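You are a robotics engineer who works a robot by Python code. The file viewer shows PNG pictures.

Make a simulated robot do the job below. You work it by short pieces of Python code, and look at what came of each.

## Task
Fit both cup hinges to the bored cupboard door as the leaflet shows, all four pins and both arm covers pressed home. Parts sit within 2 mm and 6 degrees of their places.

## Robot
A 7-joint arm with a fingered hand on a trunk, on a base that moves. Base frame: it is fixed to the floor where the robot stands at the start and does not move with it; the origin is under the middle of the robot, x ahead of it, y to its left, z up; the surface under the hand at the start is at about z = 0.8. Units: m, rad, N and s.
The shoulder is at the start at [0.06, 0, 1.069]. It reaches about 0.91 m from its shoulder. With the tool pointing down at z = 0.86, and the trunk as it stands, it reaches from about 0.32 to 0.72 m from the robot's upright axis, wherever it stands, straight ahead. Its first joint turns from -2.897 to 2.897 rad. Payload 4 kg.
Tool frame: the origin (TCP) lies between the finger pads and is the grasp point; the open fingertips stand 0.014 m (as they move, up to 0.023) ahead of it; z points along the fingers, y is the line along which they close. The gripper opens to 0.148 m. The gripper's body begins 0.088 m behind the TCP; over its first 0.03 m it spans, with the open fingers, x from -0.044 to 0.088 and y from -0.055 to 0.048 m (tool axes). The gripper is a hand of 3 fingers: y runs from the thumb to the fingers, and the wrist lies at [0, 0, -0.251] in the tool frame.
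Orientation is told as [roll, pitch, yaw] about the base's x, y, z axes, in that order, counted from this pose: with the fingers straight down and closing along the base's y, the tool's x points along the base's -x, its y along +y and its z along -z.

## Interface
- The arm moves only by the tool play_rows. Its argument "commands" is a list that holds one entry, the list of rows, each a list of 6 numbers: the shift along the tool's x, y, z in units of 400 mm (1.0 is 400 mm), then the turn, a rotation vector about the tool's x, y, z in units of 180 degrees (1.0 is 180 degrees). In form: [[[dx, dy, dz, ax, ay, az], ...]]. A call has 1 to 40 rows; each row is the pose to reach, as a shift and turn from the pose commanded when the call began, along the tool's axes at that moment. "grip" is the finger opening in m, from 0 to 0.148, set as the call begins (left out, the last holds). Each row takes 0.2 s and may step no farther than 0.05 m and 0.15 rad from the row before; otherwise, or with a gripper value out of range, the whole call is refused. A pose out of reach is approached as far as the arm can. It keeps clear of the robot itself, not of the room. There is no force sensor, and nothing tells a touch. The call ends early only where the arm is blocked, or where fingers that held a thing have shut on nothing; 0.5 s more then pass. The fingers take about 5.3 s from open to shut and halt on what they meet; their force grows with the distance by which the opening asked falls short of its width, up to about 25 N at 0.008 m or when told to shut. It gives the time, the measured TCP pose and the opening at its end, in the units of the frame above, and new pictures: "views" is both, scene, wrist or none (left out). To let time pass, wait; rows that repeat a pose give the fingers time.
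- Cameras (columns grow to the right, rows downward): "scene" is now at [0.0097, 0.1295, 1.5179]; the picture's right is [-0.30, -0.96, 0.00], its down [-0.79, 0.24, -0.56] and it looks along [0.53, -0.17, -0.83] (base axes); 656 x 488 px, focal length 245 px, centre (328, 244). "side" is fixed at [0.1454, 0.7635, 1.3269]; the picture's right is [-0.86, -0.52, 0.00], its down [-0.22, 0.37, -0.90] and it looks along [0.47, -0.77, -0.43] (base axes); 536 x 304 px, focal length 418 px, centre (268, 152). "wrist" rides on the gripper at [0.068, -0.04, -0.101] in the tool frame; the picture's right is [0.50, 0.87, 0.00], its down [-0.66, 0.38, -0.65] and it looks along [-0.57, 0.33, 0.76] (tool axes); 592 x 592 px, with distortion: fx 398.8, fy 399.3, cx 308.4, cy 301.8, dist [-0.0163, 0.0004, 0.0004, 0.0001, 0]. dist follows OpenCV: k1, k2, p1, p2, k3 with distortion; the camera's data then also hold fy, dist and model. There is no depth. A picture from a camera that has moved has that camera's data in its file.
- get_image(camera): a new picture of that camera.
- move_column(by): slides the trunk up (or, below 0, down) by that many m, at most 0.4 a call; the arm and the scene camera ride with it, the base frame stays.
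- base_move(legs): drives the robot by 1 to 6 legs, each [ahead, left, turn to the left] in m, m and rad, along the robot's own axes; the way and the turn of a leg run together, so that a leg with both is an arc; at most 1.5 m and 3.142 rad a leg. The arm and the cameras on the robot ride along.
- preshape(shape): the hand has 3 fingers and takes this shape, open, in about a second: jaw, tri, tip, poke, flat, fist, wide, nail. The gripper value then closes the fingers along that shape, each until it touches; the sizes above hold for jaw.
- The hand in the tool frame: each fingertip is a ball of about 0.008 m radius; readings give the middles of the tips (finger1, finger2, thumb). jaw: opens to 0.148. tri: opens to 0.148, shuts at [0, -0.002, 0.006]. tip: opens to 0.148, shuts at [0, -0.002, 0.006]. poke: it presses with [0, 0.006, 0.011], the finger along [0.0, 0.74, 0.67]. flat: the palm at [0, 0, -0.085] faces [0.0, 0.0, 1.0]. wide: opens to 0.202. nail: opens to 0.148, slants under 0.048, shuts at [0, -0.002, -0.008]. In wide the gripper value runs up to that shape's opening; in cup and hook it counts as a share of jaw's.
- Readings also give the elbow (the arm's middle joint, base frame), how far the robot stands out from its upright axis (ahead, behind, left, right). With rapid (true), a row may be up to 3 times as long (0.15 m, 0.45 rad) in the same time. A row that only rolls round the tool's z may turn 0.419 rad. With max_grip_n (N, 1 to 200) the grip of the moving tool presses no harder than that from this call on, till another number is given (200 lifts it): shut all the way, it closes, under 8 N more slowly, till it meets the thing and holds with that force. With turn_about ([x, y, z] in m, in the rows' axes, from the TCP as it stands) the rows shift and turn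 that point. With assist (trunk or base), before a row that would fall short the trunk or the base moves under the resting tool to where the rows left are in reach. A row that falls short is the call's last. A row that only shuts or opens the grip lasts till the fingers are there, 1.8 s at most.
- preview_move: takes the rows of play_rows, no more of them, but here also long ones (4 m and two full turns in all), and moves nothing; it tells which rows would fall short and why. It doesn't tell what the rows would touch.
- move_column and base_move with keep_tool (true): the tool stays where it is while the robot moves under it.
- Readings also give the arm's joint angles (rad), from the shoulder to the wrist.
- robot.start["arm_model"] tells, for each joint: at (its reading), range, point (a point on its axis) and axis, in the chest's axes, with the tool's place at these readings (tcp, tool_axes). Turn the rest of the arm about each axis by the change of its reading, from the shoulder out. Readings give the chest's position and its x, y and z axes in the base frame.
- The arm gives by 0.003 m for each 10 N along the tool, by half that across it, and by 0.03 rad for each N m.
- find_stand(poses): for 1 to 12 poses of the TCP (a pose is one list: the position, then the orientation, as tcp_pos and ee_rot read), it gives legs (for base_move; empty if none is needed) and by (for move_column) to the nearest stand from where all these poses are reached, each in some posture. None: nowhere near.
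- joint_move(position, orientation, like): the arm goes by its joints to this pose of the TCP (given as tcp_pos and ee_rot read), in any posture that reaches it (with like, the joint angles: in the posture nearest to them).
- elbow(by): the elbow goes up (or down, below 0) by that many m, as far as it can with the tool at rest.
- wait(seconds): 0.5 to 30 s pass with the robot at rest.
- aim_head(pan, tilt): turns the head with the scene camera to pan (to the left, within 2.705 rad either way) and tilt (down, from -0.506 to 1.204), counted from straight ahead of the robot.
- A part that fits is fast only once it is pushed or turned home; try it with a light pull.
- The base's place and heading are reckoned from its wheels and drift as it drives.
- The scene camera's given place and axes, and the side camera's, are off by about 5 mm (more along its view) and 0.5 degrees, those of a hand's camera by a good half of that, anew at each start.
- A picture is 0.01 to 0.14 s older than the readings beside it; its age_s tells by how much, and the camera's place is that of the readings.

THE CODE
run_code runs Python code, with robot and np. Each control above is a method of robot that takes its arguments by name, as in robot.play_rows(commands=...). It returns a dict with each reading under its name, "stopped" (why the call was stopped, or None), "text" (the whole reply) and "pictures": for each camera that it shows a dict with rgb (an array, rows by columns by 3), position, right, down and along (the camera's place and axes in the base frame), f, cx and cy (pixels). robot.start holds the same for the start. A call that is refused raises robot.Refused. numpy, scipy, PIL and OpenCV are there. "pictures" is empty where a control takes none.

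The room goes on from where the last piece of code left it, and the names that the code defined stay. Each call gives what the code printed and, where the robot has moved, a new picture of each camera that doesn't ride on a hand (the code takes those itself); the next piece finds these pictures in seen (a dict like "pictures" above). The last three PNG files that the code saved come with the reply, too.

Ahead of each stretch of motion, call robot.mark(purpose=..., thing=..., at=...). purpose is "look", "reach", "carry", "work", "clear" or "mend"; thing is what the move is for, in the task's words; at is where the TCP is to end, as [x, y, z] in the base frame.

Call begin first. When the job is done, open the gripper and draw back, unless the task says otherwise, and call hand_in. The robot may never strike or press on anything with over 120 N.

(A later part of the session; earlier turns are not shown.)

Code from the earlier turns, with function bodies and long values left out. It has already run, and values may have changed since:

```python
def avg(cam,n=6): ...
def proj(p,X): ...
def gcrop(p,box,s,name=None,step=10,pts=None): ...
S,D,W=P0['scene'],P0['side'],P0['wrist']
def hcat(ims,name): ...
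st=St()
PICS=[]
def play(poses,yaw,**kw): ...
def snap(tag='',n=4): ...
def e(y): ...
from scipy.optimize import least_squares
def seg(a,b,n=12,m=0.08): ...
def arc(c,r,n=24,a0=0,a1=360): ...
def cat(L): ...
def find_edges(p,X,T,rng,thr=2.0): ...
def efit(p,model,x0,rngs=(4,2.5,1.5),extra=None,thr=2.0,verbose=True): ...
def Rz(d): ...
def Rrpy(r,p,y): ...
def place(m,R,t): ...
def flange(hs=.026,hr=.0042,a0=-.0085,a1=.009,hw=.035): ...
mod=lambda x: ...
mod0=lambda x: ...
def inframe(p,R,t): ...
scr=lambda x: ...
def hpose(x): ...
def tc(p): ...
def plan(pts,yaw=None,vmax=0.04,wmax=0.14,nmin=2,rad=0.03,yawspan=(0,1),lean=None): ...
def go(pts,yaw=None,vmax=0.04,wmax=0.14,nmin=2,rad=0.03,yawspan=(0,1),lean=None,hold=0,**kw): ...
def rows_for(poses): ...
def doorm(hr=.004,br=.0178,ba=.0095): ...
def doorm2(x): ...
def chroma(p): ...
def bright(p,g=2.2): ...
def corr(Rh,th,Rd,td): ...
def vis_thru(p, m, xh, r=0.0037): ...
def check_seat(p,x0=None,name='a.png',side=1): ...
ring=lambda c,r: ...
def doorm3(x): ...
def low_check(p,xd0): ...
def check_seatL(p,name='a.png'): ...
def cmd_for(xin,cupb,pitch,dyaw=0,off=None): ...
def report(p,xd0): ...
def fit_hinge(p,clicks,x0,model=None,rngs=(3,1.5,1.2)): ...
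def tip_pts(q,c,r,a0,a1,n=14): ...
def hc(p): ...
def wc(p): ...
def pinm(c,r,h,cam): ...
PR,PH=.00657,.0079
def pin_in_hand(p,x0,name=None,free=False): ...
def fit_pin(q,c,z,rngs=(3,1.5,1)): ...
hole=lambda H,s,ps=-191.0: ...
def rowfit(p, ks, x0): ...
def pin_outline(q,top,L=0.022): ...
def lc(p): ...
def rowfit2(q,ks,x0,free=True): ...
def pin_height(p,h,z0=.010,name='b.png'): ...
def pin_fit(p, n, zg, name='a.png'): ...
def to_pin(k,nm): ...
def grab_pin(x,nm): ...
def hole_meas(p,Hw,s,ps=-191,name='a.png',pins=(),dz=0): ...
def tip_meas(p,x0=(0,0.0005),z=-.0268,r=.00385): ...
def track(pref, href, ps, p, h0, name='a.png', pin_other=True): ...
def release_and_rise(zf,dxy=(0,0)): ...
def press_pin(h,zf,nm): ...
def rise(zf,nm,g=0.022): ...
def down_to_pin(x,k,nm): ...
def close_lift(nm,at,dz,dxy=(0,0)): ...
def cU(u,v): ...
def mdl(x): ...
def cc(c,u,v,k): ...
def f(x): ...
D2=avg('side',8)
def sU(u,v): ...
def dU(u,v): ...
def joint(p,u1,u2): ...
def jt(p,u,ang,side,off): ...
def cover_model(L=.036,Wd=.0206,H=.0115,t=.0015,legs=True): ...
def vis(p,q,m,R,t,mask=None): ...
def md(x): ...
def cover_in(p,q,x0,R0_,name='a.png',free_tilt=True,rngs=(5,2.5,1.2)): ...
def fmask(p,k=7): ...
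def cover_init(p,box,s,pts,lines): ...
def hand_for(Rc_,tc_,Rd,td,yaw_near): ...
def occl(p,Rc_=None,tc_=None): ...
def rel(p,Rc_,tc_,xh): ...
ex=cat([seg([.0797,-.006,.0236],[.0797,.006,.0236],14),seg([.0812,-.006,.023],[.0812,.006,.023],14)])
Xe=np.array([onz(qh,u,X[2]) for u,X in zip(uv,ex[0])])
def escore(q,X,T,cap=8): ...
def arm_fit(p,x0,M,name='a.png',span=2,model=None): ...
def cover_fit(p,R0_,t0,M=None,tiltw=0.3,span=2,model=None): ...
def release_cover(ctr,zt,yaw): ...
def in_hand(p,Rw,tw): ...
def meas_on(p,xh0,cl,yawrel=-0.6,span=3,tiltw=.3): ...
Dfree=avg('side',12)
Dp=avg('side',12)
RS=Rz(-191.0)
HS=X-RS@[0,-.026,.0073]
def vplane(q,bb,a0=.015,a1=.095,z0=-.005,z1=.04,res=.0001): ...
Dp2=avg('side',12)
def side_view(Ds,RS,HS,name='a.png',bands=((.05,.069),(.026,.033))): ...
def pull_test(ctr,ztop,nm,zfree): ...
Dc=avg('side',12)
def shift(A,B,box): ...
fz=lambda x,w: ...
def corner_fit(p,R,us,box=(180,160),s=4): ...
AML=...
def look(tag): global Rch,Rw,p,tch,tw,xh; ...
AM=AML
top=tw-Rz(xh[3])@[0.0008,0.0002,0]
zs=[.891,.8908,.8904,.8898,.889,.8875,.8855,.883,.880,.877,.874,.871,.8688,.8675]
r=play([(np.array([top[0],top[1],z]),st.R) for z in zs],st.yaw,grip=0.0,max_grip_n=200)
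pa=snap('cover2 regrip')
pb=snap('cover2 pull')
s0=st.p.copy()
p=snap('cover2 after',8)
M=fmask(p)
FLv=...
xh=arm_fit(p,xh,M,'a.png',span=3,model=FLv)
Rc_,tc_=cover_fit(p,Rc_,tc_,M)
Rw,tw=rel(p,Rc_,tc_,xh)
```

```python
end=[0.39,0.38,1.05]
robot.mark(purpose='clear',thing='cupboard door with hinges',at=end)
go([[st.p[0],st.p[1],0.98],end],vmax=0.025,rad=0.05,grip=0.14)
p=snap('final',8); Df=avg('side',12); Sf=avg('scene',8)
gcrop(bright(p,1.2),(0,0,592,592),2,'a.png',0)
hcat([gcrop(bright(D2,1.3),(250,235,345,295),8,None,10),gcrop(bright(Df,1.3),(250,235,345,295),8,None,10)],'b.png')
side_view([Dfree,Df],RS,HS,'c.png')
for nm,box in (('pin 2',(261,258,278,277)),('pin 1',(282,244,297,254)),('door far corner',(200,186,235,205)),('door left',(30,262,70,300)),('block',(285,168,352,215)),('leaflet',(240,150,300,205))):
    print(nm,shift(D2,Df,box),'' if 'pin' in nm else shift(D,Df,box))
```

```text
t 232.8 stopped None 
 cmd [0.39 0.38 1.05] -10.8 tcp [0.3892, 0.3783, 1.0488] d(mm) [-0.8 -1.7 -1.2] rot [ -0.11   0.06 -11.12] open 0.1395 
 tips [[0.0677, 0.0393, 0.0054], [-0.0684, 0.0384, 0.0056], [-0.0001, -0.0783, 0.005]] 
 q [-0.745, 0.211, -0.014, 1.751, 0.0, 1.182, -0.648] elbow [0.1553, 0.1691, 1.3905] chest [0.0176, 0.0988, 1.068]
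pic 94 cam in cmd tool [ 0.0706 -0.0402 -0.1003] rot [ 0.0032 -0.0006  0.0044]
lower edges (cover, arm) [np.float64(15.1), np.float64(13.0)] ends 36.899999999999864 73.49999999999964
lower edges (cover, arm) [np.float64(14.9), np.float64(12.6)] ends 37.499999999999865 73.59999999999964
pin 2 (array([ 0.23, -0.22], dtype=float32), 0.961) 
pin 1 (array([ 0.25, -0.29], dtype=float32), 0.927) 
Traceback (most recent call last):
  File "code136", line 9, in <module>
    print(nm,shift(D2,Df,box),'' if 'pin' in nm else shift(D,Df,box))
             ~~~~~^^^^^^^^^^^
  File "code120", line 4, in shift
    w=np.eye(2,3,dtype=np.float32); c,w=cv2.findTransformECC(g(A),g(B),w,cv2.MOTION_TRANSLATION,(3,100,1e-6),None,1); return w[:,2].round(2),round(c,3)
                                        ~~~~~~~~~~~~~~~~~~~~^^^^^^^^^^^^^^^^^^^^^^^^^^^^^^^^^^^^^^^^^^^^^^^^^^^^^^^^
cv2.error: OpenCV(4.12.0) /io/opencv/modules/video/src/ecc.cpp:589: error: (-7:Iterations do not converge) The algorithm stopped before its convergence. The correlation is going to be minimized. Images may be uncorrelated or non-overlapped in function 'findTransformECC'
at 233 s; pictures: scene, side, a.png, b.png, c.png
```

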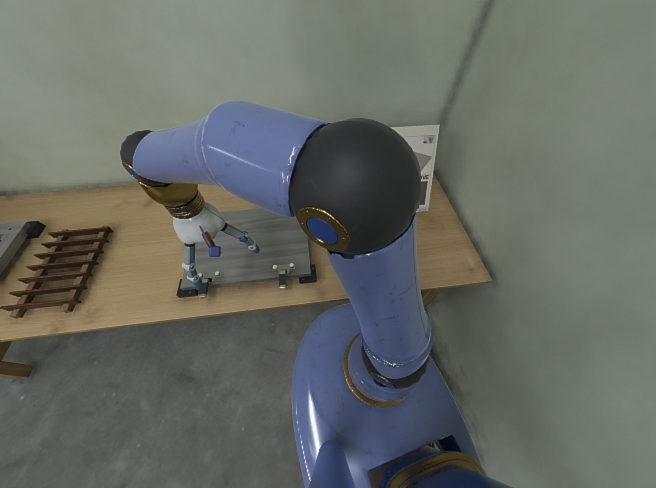

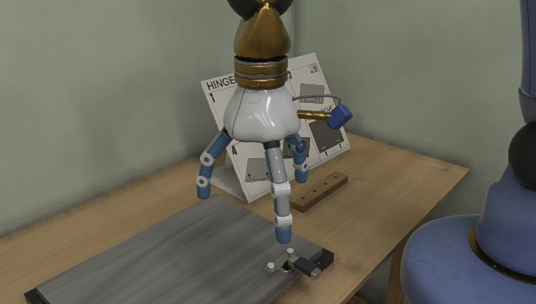

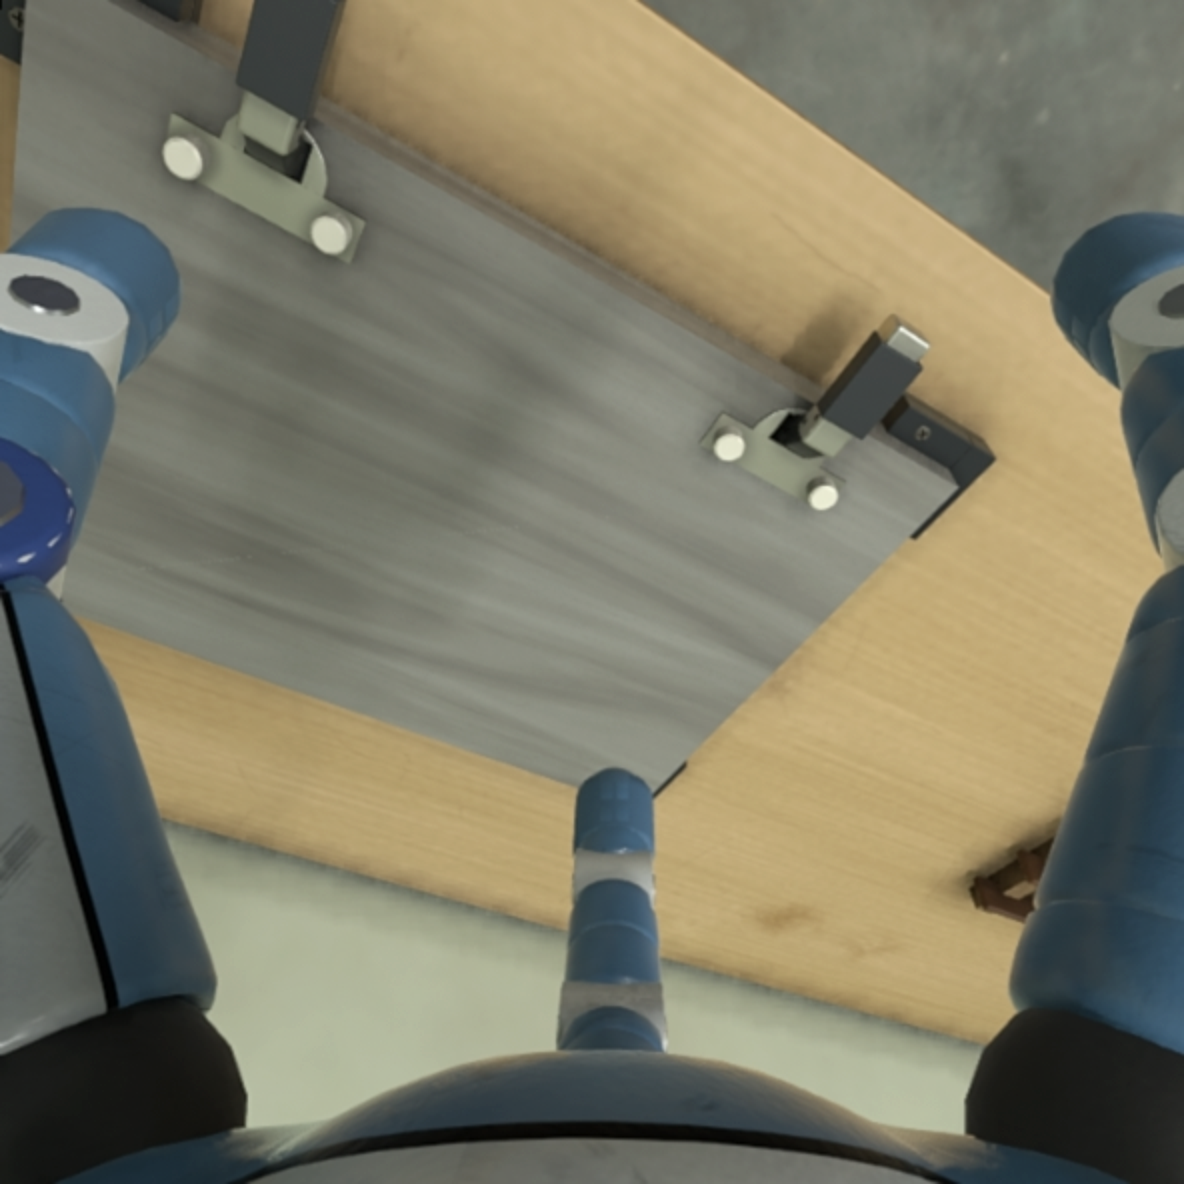

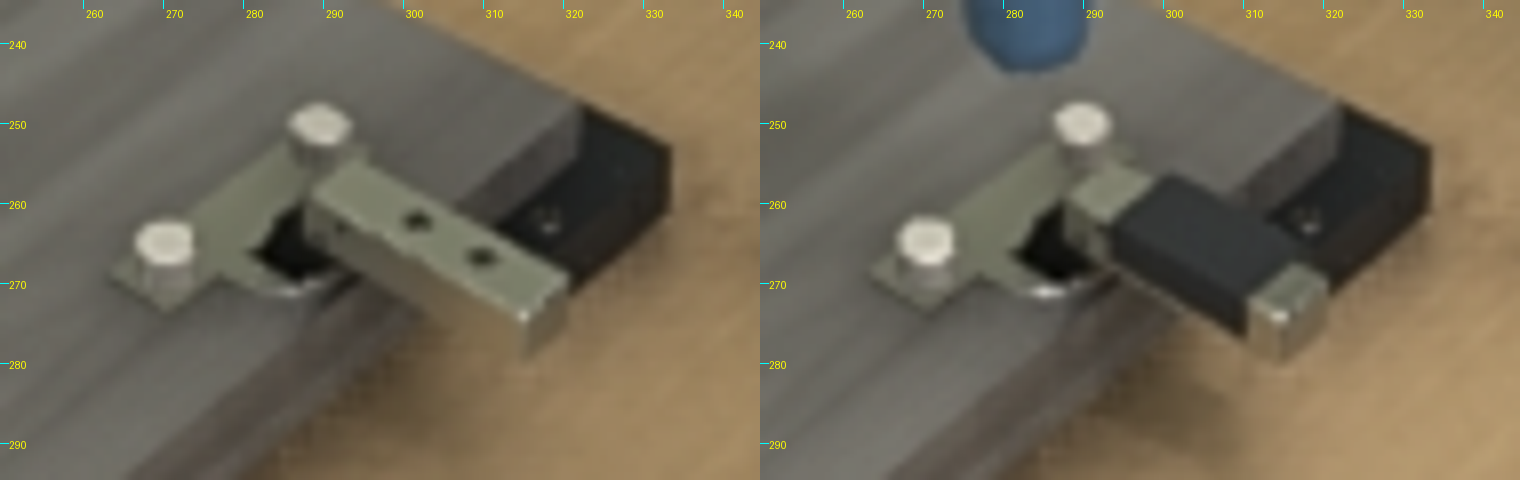

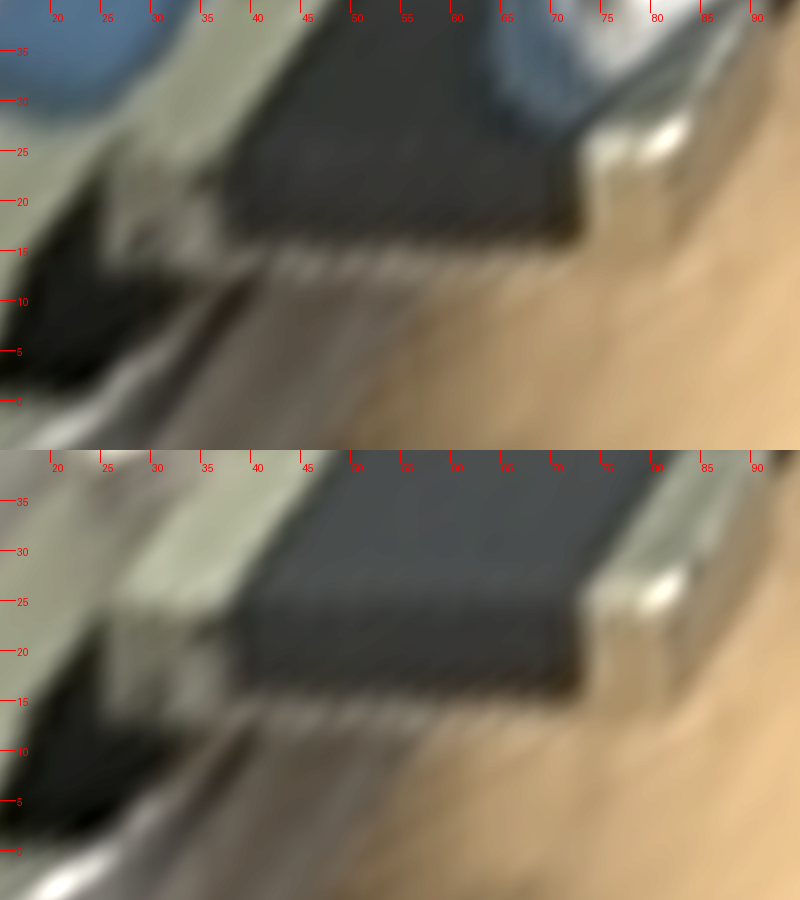

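```python
def sh(A,B,box):
    try: return shift(A,B,box)[0].tolist()
    except Exception: return None
for nm,box in (('door corner R',(312,240,326,257)),('bracket',(324,246,338,268)),('door left',(30,262,70,300)),('table corner',(445,160,475,180)),('pin2 top',(264,260,277,268)),('flange corner',(260,266,277,277))):
    print(nm,[sh(D2,Dx,box) for Dx in (Dfree,Dp2,Dc,Df)])
# side camera: pin tops and flange outline, each as a pixel shift
def pxfit(Dx,m):
    q=inframe(Dx,RS,HS); q.pop('sm',None); X,T=m; u0=proj(q,X); uv,n,ok=find_edges(q,X,T,1.5,1.0)
    s=least_squares(lambda d:((u0+d-uv)*n).sum(1)[ok],[0,0],loss='soft_l1',f_scale=.2); return s.x.round(2).tolist()
FE=cat([seg([-.0091,-.035,0],[.0091,-.035,0],14),seg([.0091,-.035,0],[.0091,-.02,0],10),seg([-.0091,-.012,0],[-.0091,.012,0],14)])
for nm,m in (('flange',FE),('pin2',arc([0,-.026,.0073],PR,32)),('pin1',arc([0,.026,.0073],PR,32))):
    print(nm,[pxfit(Dx,m) for Dx in (D2,Dfree,Dp,Dp2,Dc,Df)])
# final wrist picture
q=wc(p); ims=[]
for nm,x0 in (('right',[0.432,0.257,0.837,-191]),('left',[0.4724,0.483,0.837,-190.6])):
    Mo=cat([seg([-.0091,-.018,0],[-.0091,.018,0],20),seg([.0091,-.035,0],[.0091,-.02,0],10),seg([.0091,.035,0],[.0091,.02,0],10),seg([.0,-.035,0],[.0091,-.035,0],8),seg([.0,.035,0],[.0091,.035,0],8),arc([0,-.026,.0073],PR,24),arc([0,.026,.0073],PR,24)])
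    x=arm_fit(p,x0,np.zeros((592,592),bool),None,span=3,model=Mo); c=proj(q,x[:3])[0].astype(int)
    ims.append(gcrop(bright(p,1.3),(c[0]-60,c[1]-50,c[0]+60,c[1]+50),7,None,10,proj(q,place(Mo,Rz(x[3]),x[:3])[0])))
hcat(ims,'a.png')
hcat([gcrop(bright(PICS[80],1.4),(262,268,312,314),14,None,10),gcrop(bright(PICS[93],1.4),(266,242,316,288),14,None,10)],'b.png')
```

```text
door corner R [None, None, None, [-0.029999999329447746, 0.019999999552965164]]
bracket [[2.450000047683716, 1.9500000476837158], [-0.05000000074505806, -0.029999999329447746], [1.1100000143051147, 1.2599999904632568], [-0.11999999731779099, -0.09000000357627869]]
door left [[0.05000000074505806, -0.09000000357627869], [0.05000000074505806, -0.05999999865889549], [0.05000000074505806, -0.07000000029802322], [0.05000000074505806, -0.07000000029802322]]
table corner [[0.029999999329447746, -0.029999999329447746], [-0.009999999776482582, -0.009999999776482582], [0.0, -0.019999999552965164], [0.009999999776482582, -0.029999999329447746]]
pin2 top [[-0.05000000074505806, -0.07000000029802322], [0.029999999329447746, -0.05000000074505806], [0.07000000029802322, -0.10000000149011612], [0.20999999344348907, -0.3499999940395355]]
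flange corner [[-0.1599999964237213, 0.009999999776482582], [0.019999999552965164, 0.019999999552965164], [0.03999999910593033, -0.15000000596046448], [0.23999999463558197, 0.10999999940395355]]
flange [[0.14, -0.06], [0.12, -0.2], [0.11, -0.24], [0.23, -0.39], [0.29, -0.14], [0.17, -0.07]]
pin2 [[0.07, -0.04], [0.04, -0.11], [0.04, -0.05], [0.12, -0.08], [0.12, -0.14], [0.28, -0.2]]
pin1 [[0.01, -0.25], [0.04, 0.38], [-0.1, 1.13], [-0.08, 1.34], [-0.56, -0.46], [0.19, -0.38]]
  fit n 104 / 104 med|r| 0.198 extra [ 0.    0.01 -0.02]
hinge [   0.4305    0.2576    0.8358 -191.4237]
  fit n 104 / 104 med|r| 0.116 extra [-0.03 -0.03  0.08]
hinge [   0.4726    0.4842    0.8368 -190.5771]
at 233 s; pictures: a.png, b.png
```

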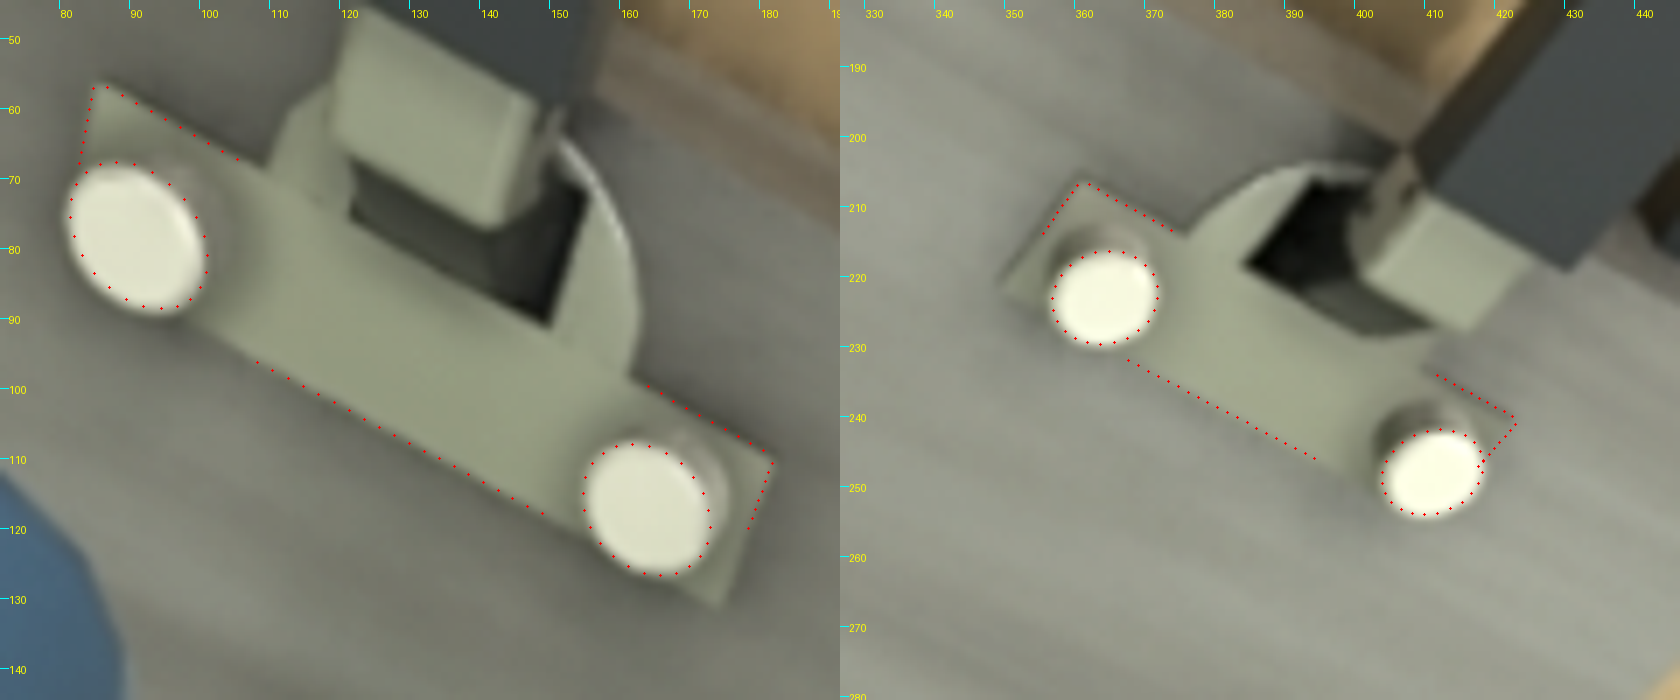

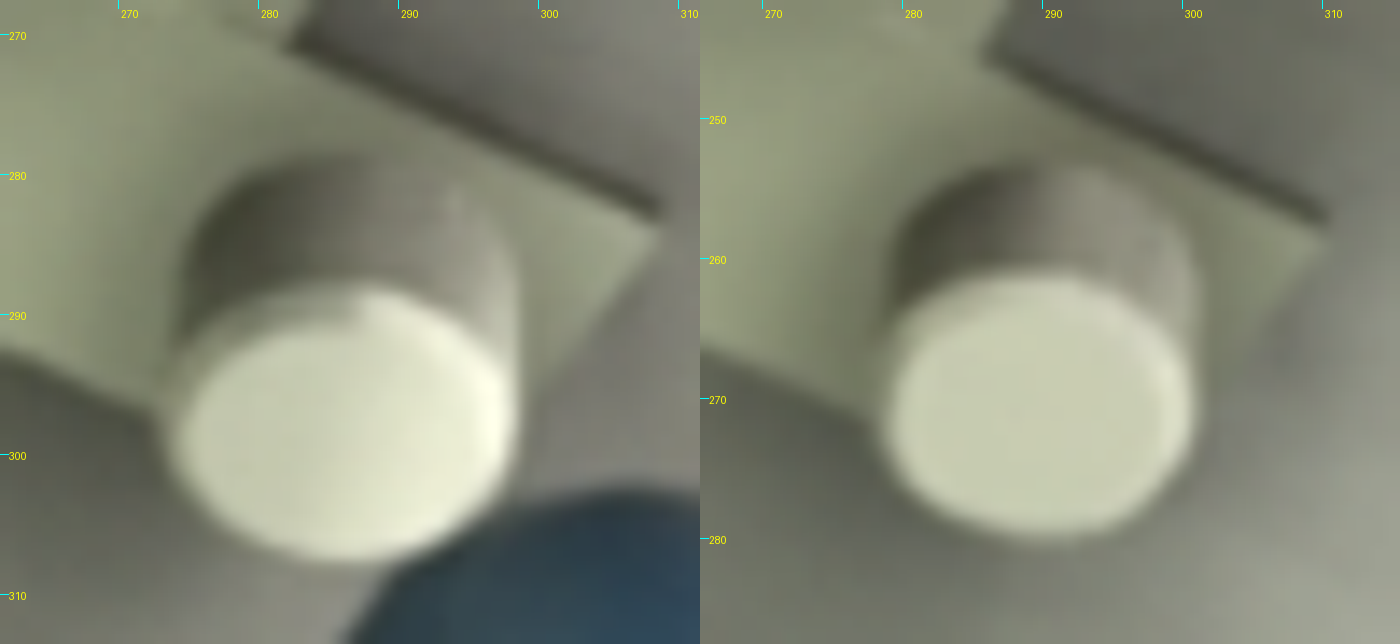

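Request:
hand_in()

```text
Handed in.
```

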